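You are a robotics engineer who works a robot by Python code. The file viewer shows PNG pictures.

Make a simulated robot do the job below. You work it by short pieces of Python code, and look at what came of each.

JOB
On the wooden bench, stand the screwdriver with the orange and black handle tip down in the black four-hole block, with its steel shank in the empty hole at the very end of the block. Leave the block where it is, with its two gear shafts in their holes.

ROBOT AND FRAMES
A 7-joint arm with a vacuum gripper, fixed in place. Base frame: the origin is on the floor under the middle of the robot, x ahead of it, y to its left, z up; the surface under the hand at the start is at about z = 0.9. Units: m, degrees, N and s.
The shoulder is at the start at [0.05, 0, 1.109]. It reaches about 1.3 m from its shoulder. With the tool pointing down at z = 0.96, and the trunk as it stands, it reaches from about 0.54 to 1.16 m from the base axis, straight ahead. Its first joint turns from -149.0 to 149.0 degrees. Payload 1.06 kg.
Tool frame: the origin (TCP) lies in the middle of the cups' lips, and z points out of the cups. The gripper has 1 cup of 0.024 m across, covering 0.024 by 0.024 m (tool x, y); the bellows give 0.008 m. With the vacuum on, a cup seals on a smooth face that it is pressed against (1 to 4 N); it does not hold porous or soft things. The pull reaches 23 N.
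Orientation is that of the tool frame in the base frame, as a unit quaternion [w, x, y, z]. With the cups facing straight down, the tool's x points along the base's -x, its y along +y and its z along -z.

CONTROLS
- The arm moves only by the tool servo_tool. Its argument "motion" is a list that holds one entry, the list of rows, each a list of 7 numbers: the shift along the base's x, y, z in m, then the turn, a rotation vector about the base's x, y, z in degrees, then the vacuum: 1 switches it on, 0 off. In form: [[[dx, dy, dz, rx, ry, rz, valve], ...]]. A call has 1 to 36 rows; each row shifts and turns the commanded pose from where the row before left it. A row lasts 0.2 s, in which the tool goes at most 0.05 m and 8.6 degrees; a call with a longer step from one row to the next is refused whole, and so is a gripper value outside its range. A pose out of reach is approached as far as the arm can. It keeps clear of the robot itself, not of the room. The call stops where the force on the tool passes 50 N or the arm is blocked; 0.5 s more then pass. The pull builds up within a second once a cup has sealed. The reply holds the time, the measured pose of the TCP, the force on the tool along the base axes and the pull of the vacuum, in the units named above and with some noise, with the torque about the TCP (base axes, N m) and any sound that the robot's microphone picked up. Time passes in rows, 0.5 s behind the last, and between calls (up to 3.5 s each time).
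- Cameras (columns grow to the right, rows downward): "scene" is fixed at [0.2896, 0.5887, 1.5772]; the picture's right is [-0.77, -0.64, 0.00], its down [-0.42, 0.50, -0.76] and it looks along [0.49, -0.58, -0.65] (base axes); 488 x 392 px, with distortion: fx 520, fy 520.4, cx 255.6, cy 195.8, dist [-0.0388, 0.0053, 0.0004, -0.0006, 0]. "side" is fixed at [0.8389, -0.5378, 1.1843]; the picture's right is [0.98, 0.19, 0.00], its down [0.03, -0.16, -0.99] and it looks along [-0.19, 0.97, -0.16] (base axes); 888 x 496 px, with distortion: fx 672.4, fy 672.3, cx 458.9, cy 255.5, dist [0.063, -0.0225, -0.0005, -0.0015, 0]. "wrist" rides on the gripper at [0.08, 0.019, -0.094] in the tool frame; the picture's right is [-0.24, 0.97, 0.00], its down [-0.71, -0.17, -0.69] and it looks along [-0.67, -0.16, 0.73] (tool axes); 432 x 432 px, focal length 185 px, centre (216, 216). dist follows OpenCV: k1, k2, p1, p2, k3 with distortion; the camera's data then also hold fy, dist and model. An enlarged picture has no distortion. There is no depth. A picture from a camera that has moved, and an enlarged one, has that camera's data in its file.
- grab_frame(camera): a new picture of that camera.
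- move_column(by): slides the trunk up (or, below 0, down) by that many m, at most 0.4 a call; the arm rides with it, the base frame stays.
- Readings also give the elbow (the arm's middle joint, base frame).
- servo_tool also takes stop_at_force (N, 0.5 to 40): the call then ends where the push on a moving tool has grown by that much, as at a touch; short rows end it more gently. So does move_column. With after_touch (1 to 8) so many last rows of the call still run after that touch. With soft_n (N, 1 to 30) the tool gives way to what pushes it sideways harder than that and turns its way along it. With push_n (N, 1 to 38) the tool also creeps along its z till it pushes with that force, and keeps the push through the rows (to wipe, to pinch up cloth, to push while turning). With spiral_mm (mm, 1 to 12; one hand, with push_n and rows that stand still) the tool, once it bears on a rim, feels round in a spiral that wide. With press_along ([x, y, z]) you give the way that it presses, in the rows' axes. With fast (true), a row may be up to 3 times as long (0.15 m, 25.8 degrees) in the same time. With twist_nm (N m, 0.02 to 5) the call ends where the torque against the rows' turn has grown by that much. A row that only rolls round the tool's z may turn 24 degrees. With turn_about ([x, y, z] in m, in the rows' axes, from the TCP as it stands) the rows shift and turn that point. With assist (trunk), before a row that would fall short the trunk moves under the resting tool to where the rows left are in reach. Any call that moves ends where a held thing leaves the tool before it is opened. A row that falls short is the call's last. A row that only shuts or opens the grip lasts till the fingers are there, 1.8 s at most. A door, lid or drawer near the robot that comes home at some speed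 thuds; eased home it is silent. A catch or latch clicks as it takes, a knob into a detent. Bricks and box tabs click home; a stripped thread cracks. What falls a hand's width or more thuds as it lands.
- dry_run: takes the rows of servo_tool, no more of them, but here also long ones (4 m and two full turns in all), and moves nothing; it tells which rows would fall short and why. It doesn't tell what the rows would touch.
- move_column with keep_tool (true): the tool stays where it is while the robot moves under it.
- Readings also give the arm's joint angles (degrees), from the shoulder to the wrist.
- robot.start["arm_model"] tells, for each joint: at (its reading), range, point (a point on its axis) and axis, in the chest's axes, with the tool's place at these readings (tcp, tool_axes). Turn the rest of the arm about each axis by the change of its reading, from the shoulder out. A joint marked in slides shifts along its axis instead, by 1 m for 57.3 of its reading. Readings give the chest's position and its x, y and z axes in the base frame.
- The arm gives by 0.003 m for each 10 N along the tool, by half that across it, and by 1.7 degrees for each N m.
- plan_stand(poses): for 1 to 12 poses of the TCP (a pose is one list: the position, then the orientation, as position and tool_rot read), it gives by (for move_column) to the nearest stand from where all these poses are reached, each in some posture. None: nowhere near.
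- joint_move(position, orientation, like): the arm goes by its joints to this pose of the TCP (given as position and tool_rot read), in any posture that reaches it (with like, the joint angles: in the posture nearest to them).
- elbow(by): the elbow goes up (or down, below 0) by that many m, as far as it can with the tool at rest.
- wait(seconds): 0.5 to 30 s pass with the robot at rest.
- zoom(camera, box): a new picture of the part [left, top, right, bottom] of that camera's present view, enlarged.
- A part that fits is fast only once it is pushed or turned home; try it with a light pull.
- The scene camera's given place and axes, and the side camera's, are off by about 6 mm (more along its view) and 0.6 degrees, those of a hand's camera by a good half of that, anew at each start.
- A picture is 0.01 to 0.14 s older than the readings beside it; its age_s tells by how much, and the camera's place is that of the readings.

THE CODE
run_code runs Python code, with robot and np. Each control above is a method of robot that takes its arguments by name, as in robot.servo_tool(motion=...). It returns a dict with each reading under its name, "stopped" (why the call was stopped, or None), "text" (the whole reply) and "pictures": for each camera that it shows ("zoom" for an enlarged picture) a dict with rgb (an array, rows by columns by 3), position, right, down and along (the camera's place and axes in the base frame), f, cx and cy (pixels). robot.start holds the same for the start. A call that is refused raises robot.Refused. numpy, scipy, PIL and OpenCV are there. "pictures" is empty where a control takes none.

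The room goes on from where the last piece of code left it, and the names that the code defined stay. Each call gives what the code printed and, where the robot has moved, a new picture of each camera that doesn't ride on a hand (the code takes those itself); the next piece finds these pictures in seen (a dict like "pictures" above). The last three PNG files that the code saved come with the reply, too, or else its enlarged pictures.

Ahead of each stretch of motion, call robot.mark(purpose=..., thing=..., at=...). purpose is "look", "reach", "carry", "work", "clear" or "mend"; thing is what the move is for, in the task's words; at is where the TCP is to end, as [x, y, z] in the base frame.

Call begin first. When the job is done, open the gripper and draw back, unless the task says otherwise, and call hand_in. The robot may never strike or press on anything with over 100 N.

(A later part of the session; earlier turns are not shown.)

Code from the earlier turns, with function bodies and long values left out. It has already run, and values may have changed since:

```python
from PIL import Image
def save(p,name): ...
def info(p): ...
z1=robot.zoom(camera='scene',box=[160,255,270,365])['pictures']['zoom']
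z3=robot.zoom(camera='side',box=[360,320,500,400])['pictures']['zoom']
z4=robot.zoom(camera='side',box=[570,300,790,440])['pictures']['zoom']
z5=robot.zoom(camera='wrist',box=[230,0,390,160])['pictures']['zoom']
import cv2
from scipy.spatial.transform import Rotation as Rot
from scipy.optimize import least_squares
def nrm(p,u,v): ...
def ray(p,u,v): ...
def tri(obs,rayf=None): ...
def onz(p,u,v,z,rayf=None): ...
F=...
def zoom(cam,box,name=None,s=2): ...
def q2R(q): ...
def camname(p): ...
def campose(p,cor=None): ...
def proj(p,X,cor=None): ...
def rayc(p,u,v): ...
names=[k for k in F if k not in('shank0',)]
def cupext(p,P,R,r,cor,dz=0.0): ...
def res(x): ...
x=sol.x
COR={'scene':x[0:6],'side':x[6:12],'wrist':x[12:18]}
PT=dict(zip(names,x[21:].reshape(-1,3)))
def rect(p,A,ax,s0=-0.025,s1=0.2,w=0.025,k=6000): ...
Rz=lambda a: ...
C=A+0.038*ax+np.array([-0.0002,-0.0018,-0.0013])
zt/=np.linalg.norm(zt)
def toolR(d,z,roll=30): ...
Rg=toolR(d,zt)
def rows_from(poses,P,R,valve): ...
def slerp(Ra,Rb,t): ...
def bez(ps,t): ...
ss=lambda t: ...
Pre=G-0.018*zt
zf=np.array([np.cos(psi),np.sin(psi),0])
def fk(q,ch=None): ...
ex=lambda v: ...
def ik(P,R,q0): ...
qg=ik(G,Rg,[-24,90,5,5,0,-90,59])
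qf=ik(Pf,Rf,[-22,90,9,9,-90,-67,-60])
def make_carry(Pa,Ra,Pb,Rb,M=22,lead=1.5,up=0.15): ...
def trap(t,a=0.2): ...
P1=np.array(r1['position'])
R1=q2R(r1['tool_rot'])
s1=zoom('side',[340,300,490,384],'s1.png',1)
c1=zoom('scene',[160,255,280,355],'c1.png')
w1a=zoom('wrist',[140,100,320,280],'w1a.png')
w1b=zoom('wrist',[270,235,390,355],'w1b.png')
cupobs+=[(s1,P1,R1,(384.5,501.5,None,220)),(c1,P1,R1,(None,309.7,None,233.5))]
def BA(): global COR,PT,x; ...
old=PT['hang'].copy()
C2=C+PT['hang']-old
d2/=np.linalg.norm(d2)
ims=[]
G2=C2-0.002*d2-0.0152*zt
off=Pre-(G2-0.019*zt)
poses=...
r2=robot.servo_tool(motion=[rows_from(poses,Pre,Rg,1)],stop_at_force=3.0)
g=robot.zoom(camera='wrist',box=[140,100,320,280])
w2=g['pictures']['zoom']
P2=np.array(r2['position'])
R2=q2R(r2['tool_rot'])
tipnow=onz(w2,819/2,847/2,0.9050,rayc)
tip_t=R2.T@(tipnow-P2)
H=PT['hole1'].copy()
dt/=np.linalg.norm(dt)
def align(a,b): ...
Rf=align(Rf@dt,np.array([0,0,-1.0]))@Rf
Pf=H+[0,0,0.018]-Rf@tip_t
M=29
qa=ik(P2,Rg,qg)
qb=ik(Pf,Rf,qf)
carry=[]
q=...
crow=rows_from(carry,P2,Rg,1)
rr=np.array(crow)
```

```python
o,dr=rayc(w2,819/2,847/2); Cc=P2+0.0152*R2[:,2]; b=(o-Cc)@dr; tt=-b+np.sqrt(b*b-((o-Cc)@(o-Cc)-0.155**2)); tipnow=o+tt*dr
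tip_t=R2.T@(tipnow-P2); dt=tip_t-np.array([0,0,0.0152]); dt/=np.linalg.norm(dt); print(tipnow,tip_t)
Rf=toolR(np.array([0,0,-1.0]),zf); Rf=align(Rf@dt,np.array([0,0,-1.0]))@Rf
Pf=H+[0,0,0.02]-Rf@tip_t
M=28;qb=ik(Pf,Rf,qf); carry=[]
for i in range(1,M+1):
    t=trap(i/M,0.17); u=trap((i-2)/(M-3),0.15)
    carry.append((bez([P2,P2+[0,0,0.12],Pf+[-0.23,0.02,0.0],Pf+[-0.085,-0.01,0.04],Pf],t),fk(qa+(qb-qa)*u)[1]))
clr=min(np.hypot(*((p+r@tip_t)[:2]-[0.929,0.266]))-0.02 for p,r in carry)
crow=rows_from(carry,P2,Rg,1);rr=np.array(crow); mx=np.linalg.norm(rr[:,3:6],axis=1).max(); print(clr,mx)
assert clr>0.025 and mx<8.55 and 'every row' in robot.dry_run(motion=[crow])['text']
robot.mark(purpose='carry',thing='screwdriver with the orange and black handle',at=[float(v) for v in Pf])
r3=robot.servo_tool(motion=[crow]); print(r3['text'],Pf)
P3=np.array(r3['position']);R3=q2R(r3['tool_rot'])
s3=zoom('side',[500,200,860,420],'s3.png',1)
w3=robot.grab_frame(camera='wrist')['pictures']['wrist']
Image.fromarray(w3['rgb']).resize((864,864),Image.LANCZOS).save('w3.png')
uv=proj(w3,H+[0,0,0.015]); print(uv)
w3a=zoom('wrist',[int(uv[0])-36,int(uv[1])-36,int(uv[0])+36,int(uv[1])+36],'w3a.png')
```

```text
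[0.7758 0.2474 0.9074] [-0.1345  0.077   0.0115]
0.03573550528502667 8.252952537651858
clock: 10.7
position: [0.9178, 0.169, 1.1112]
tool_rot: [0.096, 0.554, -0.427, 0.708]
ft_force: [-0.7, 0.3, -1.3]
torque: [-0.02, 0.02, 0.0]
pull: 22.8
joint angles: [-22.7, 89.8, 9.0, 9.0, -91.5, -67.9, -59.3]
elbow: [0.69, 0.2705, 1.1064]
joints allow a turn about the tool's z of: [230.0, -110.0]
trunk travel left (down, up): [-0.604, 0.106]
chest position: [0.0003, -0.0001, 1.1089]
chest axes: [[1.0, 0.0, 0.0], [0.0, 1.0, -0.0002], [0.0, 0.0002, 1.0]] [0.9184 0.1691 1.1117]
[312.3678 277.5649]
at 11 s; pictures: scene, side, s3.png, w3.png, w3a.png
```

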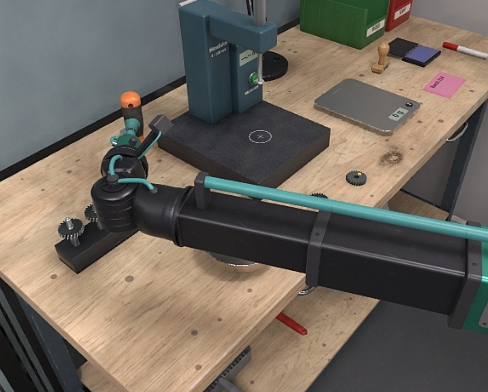

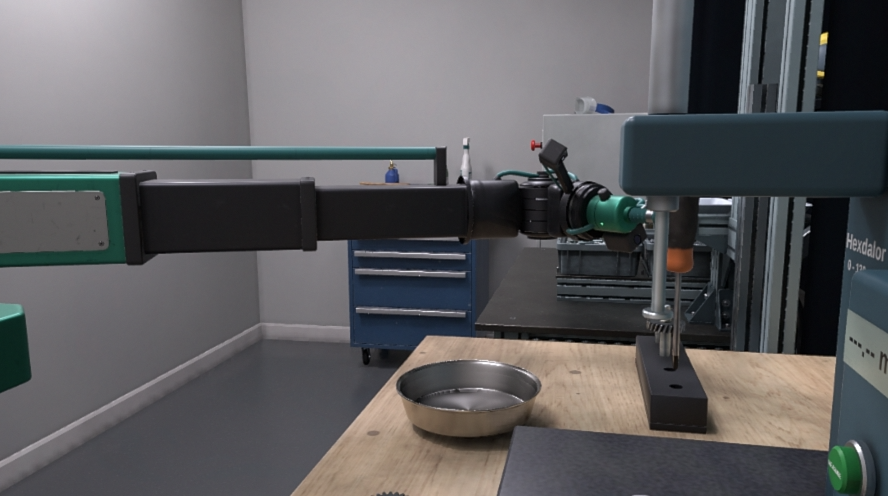

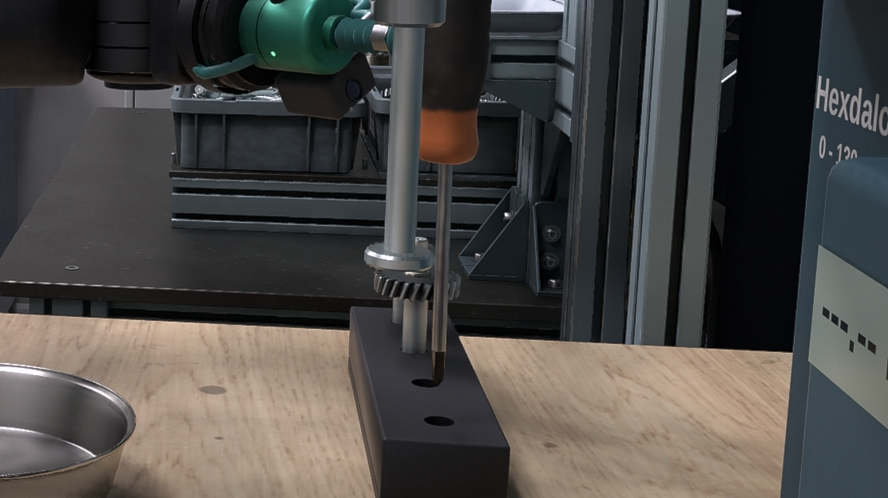

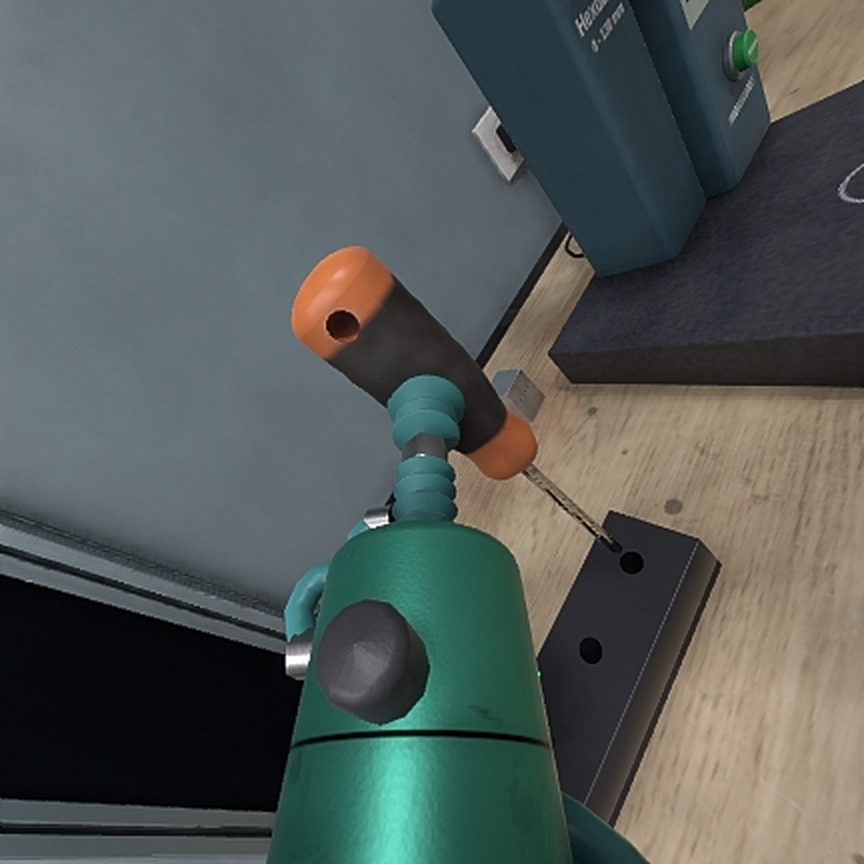

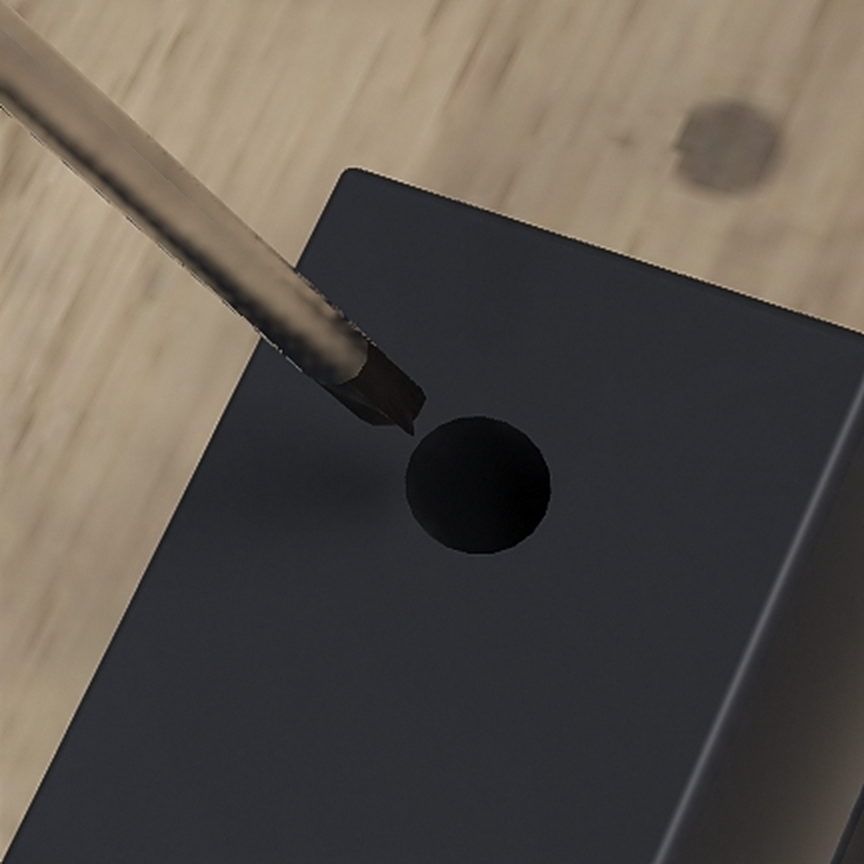

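```python
s3a=zoom('side',[602,322,750,405])
im=(255*(s3a['rgb']/255.)**0.6).astype(np.uint8); Image.fromarray(im).save('s3a.png')
Hn,e=tri([(w3a,478.5/2,485/2),(z4,432,307)],rayc); print('hole',Hn,e,H)
Tn,e=tri([(w3a,414/2,435/2),(s3,438,387.5)],rayc); print('tip',Tn,e,Tn-Hn)
def plane(p,a,b):
    n=np.cross(rayc(p,*a)[1],rayc(p,*b)[1]);return n/np.linalg.norm(n)
n1=plane(s3,(445,167),(439,350)); n2=plane(w3a,(0,53/2),(348/2,360/2))
dd=np.cross(n1,n2);dd/=np.linalg.norm(dd);print('axis',dd)
print('hole dia',np.linalg.norm(onz(w3a,406/2,485/2,Hn[2],rayc)-onz(w3a,551/2,485/2,Hn[2],rayc)))
print(proj(s3a,Tn),proj(s3a,Hn))
o1=campose(s3)[0];o2=campose(w3a)[0]
for z in(Tn[2],Tn[2]+0.03): print(np.linalg.solve(np.array([n1,n2,[0,0,1]]),[n1@o1,n2@o2,z])-Hn)
```

```text
hole [0.9302 0.1583 0.9377] [1.1, 1.1] [0.9291 0.1584 0.9371]
tip [0.9291 0.1591 0.9533] [1.2, 1.2] [-0.001   0.0008  0.0156]
axis [ 0.0133 -0.0034 -0.9999]
hole dia 0.013435120681278506
[448.4271 293.9911] [451.0513 383.0629]
[-0.0022  0.0004  0.0156]
[-0.0026  0.0005  0.0456]
at 11 s; pictures: s3a.png
```

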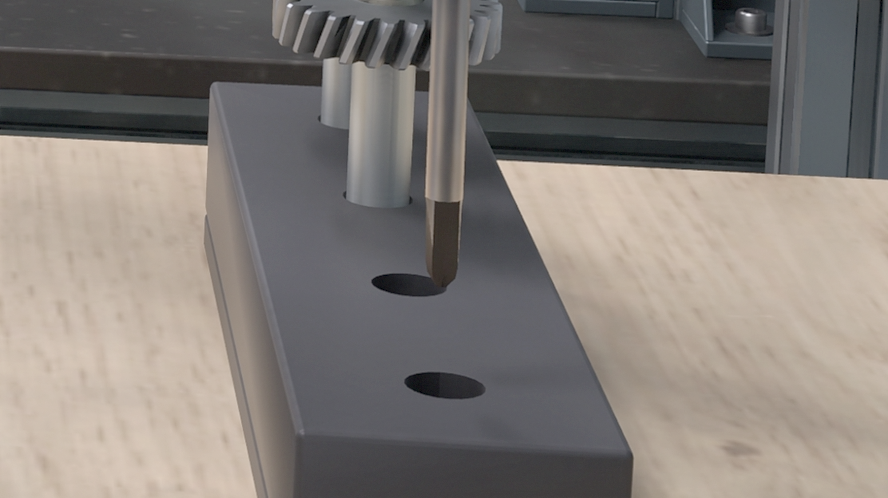

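```python
ld=np.array([0.5,-0.866,0]); a=np.radians(2.0)
Rl=align(-dd if dd[2]<0 else dd,np.array([0,0,np.cos(a)])+np.sin(a)*ld)
tipv=Tn-P3; T0=Pf+tipv
sh=(Hn-Tn)*[1,1,0]+0.001*ld
deps=[0.003,0.008,0.013,0.018,0.023,0.028,0.033,0.037,0.040,0.042]+list(0.042+0.0008*np.arange(1,18))
poses=[]
for i,dp in enumerate(deps):
    k=ss((i+1)/3); Rk=slerp(np.eye(3),Rl,ss((i+1)/7))
    poses.append((T0+sh*k-[0,0,dp]-Rk@tipv,Rk@Rf))
irow=rows_from(poses,Pf,Rf,1)
print(robot.dry_run(motion=[irow])['text'])
robot.mark(purpose='carry',thing='screwdriver, its shank into the empty hole at the end of the block',at=[float(v) for v in poses[14][0]])
r4=robot.servo_tool(motion=[irow],stop_at_force=2.0); print(r4['text'])
P4=np.array(r4['position']);R4=q2R(r4['tool_rot']); print('tip',P4+R4@R3.T@tipv,Hn)
s4=zoom('side',[500,200,860,440],'s4.png',1)
w4=robot.grab_frame(camera='wrist')['pictures']['wrist']
Image.fromarray(w4['rgb']).resize((864,864),Image.LANCZOS).save('w4.png')
uv=proj(w4,H); w4a=zoom('wrist',[int(uv[0])-36,int(uv[1])-36,int(uv[0])+36,int(uv[1])+36],'w4a.png')
```

```text
every row is in reach
clock: 15.2
position: [0.9247, 0.1623, 1.0639]
tool_rot: [0.092, 0.565, -0.436, 0.694]
ft_force: [-0.1, 0.2, 1.0]
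torque: [0.01, 0.0, -0.02]
pull: 22.7
joint angles: [-22.1, 87.0, 9.1, 9.1, -90.1, -67.0, -57.1]
elbow: [0.6964, 0.262, 1.0716]
joints allow a turn about the tool's z of: [230.0, -110.0]
trunk travel left (down, up): [-0.604, 0.106]
chest position: [0.0002, -0.0001, 1.1089]
chest axes: [[1.0, 0.0, 0.0001], [0.0, 1.0, -0.0002], [-0.0001, 0.0002, 1.0]]
stopped in row 20: the force on the tool changed by as much as was asked; the commanded pose now lies on the row's line, as far along as the tool got
tip [0.932  0.1574 0.9055] [0.9302 0.1583 0.9377]
at 15 s; pictures: scene, side, s4.png, w4.png, w4a.png
```

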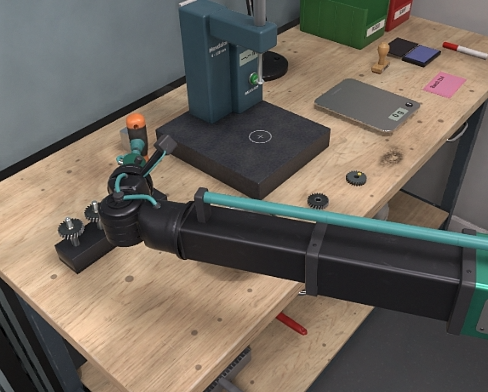

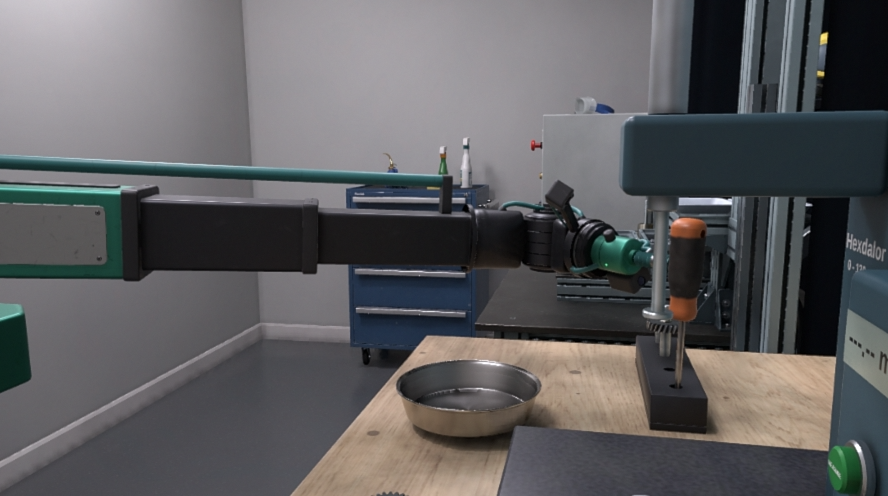

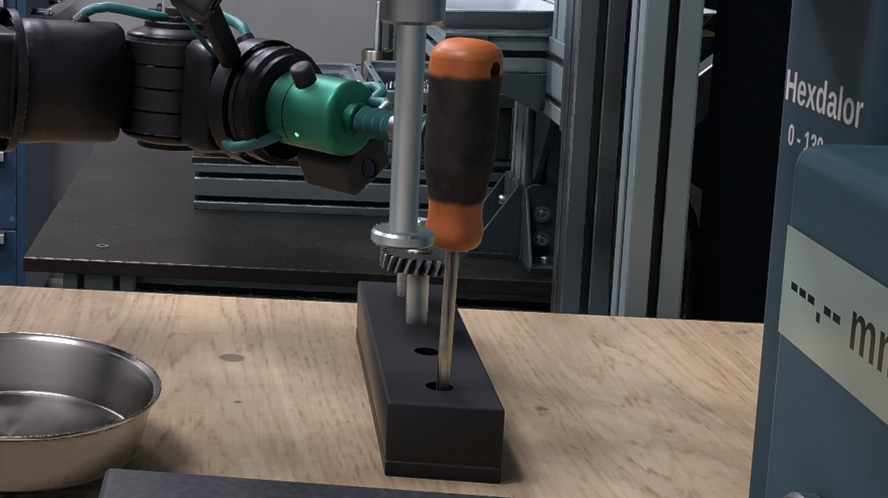

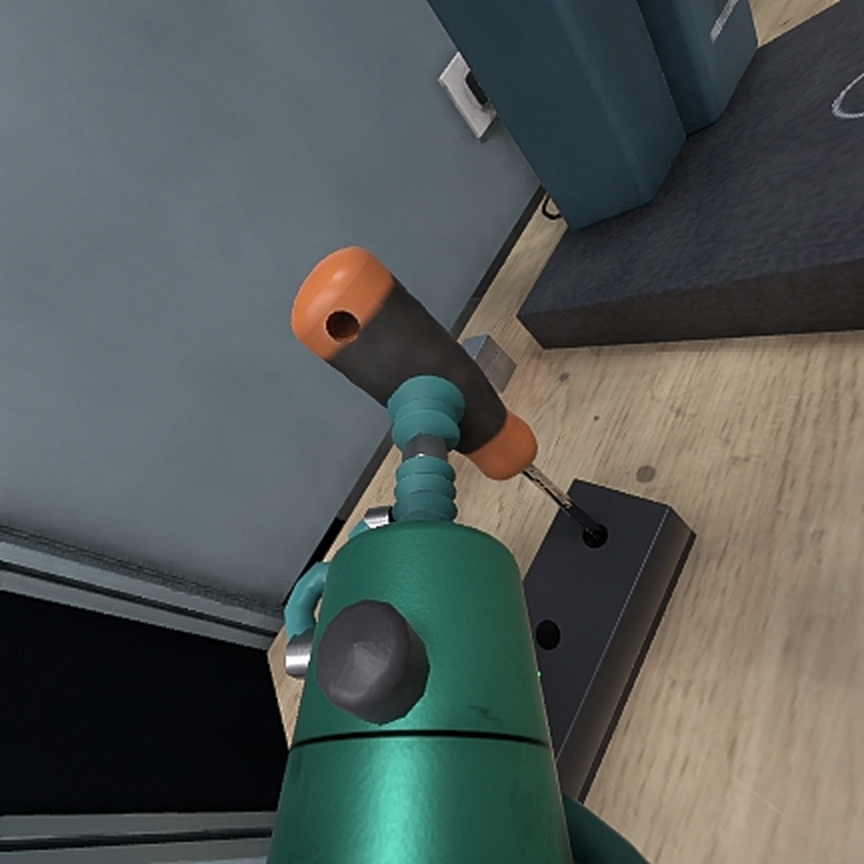

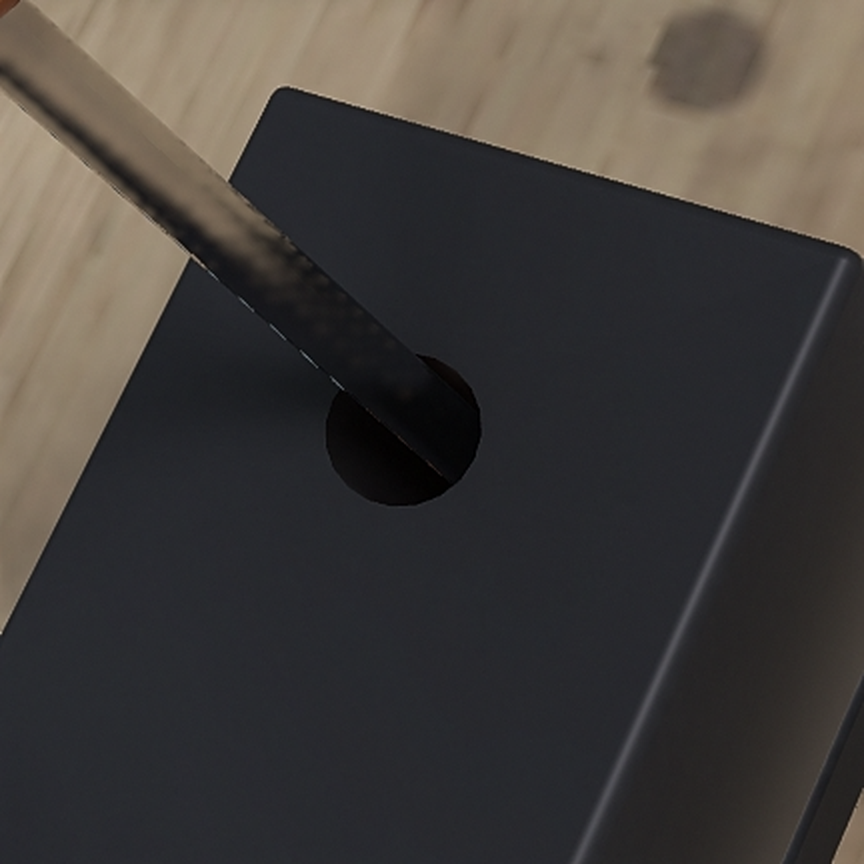

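```python
Pe=P4-0.10*zf+[0,0,0.025]
robot.mark(purpose='clear',thing='screwdriver with the orange and black handle',at=[float(v) for v in Pe])
back=[(bez([P4,P4-0.05*R4[:,2],Pe],ss(i/7)),R4) for i in range(1,8)]
brow=rows_from(back,P4,R4,0)
assert 'every row' in robot.dry_run(motion=[brow])['text']
r5=robot.servo_tool(motion=[[[0,0,0,0,0,0,0]]]); print(r5['text'])
if r5['pull']<0.5:
    r6=robot.servo_tool(motion=[brow]); print(r6['text'])
s5=zoom('side',[500,200,860,440],'s5.png',1)
c5=zoom('scene',[20,90,240,290],'c5.png')
w5=robot.grab_frame(camera='wrist')['pictures']['wrist']
Image.fromarray(w5['rgb']).resize((864,864),Image.LANCZOS).save('w5.png')
```

```text
clock: 15.9
position: [0.9252, 0.162, 1.0638]
tool_rot: [0.092, 0.565, -0.436, 0.694]
ft_force: [0.2, -0.6, -0.2]
mean force: [0.15, 0.22, 0.2]
torque: [-0.01, -0.03, 0.01]
pull: 0.0
joint angles: [-22.0, 87.0, 9.1, 9.1, -90.1, -67.0, -57.1]
elbow: [0.6964, 0.262, 1.0716]
joints allow a turn about the tool's z of: [230.0, -110.0]
trunk travel left (down, up): [-0.604, 0.106]
chest position: [0.0003, -0.0002, 1.1089]
chest axes: [[1.0, 0.0, 0.0], [0.0, 1.0, -0.0001], [0.0, 0.0001, 1.0]]
clock: 17.7
position: [0.8542, 0.2328, 1.089]
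tool_rot: [0.09, 0.566, -0.434, 0.694]
ft_force: [0.4, -0.1, 0.6]
torque: [-0.05, 0.04, 0.0]
pull: 0.0
joint angles: [-28.9, 88.7, 8.1, 8.1, -89.2, -73.9, -58.9]
elbow: [0.6294, 0.3214, 1.0952]
joints allow a turn about the tool's z of: [230.0, -110.0]
trunk travel left (down, up): [-0.604, 0.106]
chest position: [0.0002, -0.0001, 1.1089]
chest axes: [[1.0, 0.0, 0.0001], [0.0, 1.0, -0.0002], [-0.0001, 0.0002, 1.0]]
at 18 s; pictures: scene, side, s5.png, c5.png, w5.png
```

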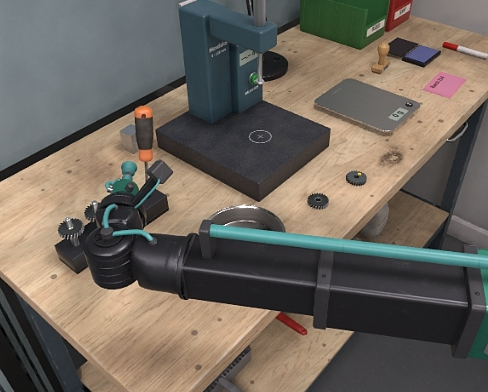

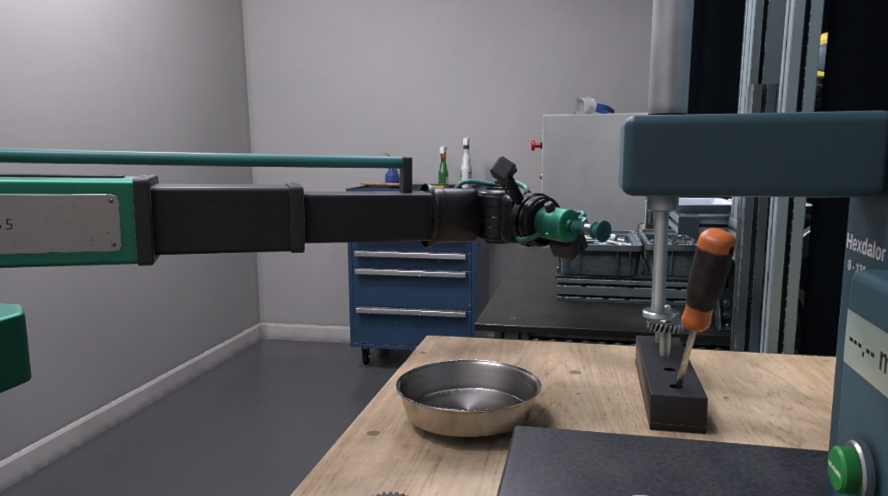

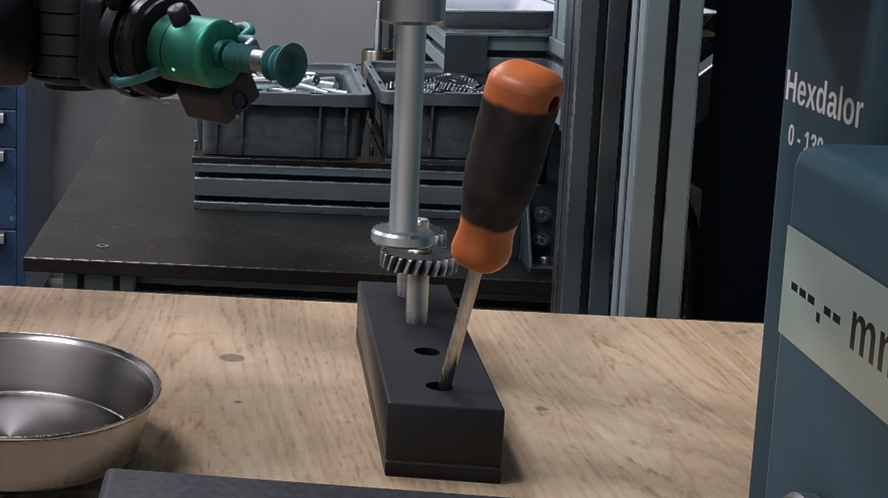

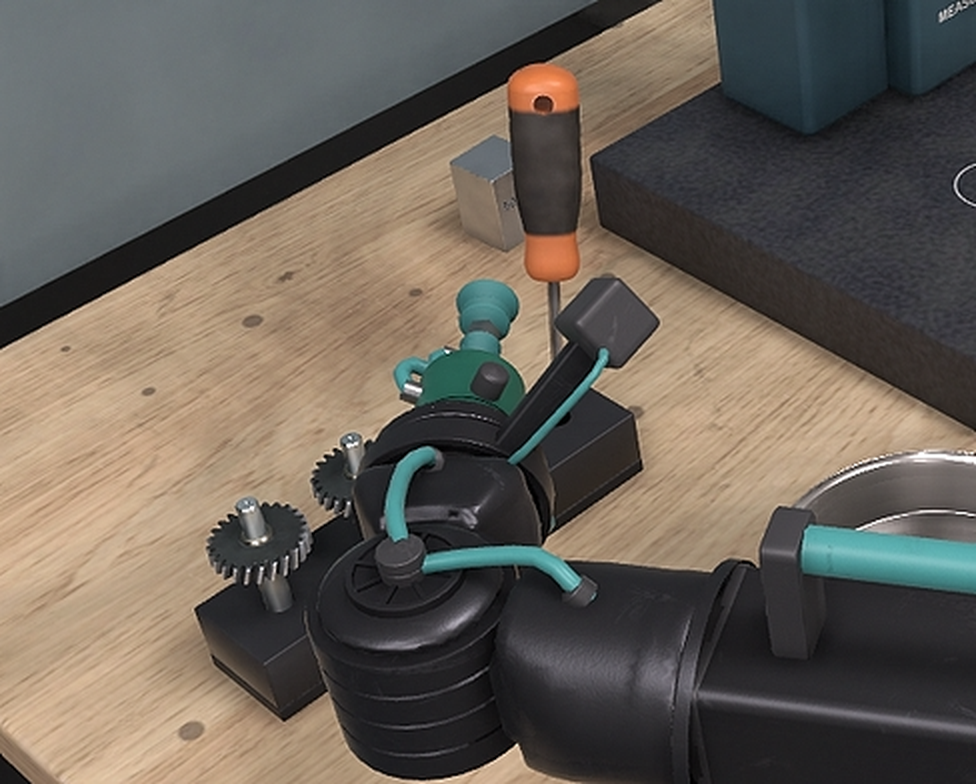

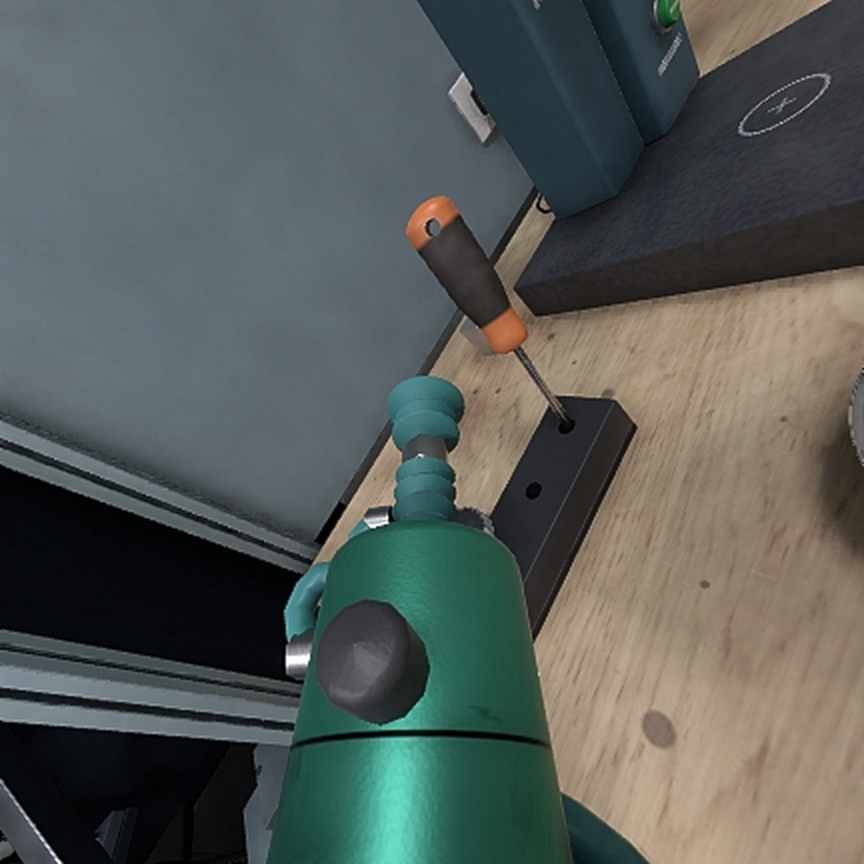

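```python
n1=plane(s5,(473.5,274),(445.5,384)); n2=plane(w5,(518/2,349/2),(565/2,421/2))
u=np.cross(n1,n2);u/=np.linalg.norm(u);u*=np.sign(u[2]);print('axis',u,np.degrees(np.arccos(u[2])))
hg,e=tri([(c5,543/2,104/2),(w5,433/2,227/2)],rayc);print(hg,e)
bt,e=tri([(c5,544/2,76/2),(s5,527,63)],rayc);print('butt',bt,e,'tip',bt-0.2065*u)
print(robot.wait(seconds=3)['text'][:200])
s6=zoom('side',[500,200,860,440],'s6.png',1)
def orange(p):
    a=p['rgb'].astype(int);m=(a[...,0]>a[...,1]*1.6)&(a[...,0]>70);m[:,:430]=0;m[290:]=0;return np.argwhere(m).mean(0),m.sum()
print(orange(s5),orange(s6))
z4b=zoom('side',[570,300,790,440],'z4b.png',1)
print('block shift px',cv2.phaseCorrelate(z4['rgb'][320:490,280:560].mean(2),z4b['rgb'][320:490,280:560].mean(2)))
```

```text
axis [ 0.1271 -0.2511  0.9596] 16.3458465069384
[0.9393 0.1279 1.0976] [0.3, 0.3]
butt [0.9529 0.1154 1.1031] [2.0, 2.0] tip [0.9267 0.1673 0.905 ]
clock: 20.7
position: [0.8543, 0.2325, 1.0891]
tool_rot: [0.091, 0.566, -0.434, 0.695]
ft_force: [-0.5, 0.1, 0.2]
mean force: [0.03, 0.18, -0.03]
torque: [0.0, 0.01, 0.03]
pull: 0.1
joint angles: [-28
(array([156.4648, 504.0758]), np.int64(4813)) (array([156.302 , 504.1002]), np.int64(4812))
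block shift px ((0.0013495525510336392, 0.011365701387376248), 0.9639823774557339)
at 21 s; pictures: scene, side, s6.png, z4b.png
```

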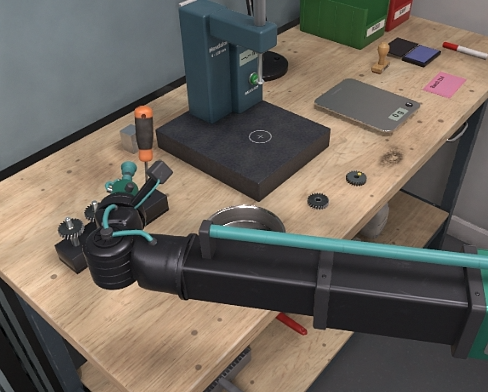

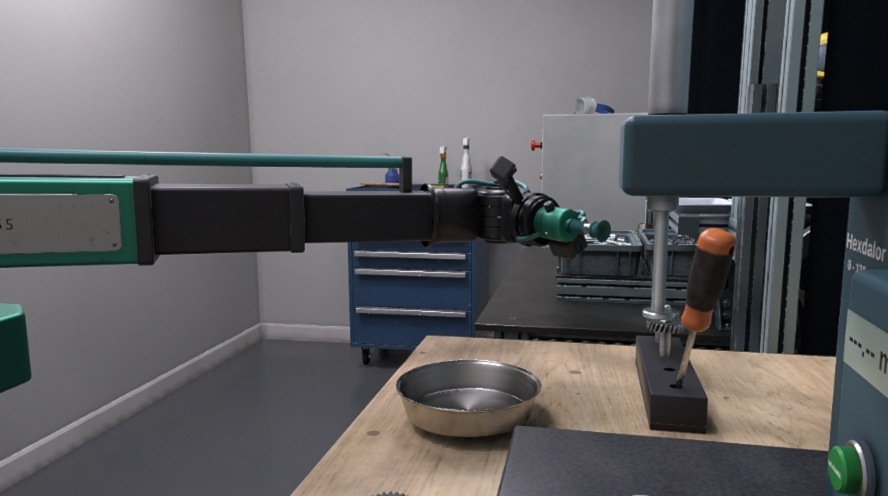

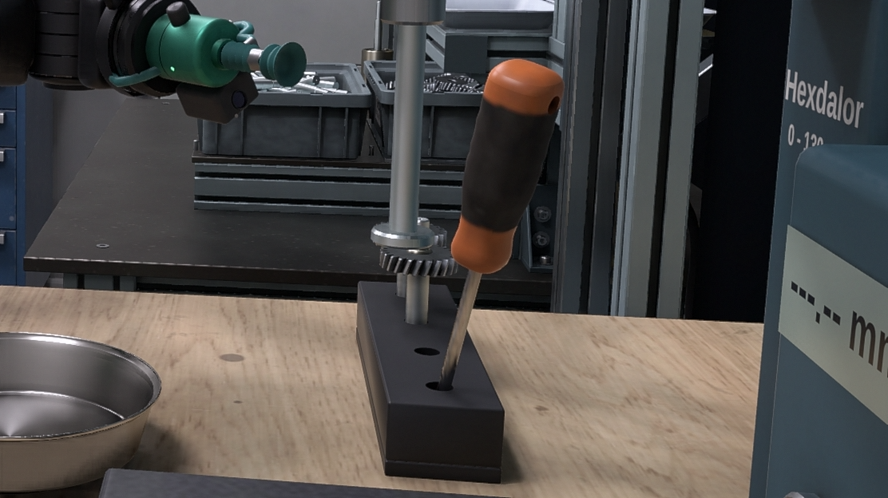

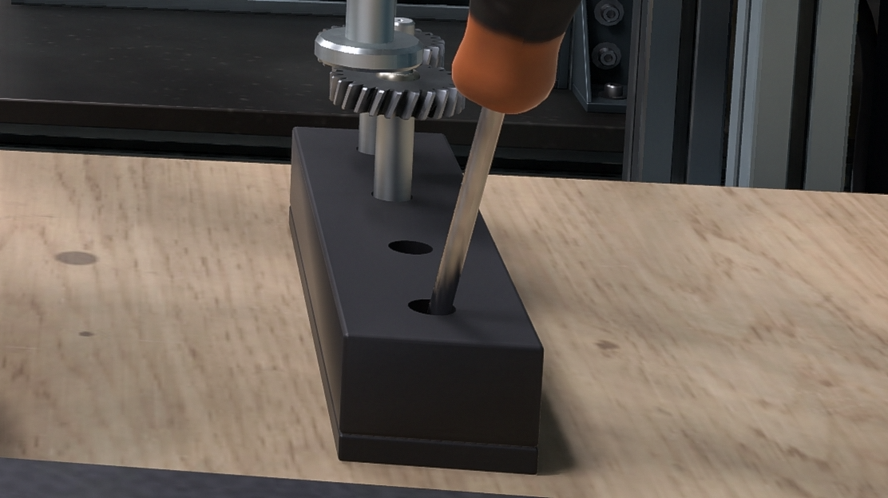

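Request:
hand_in()

```text
Handed in.
```

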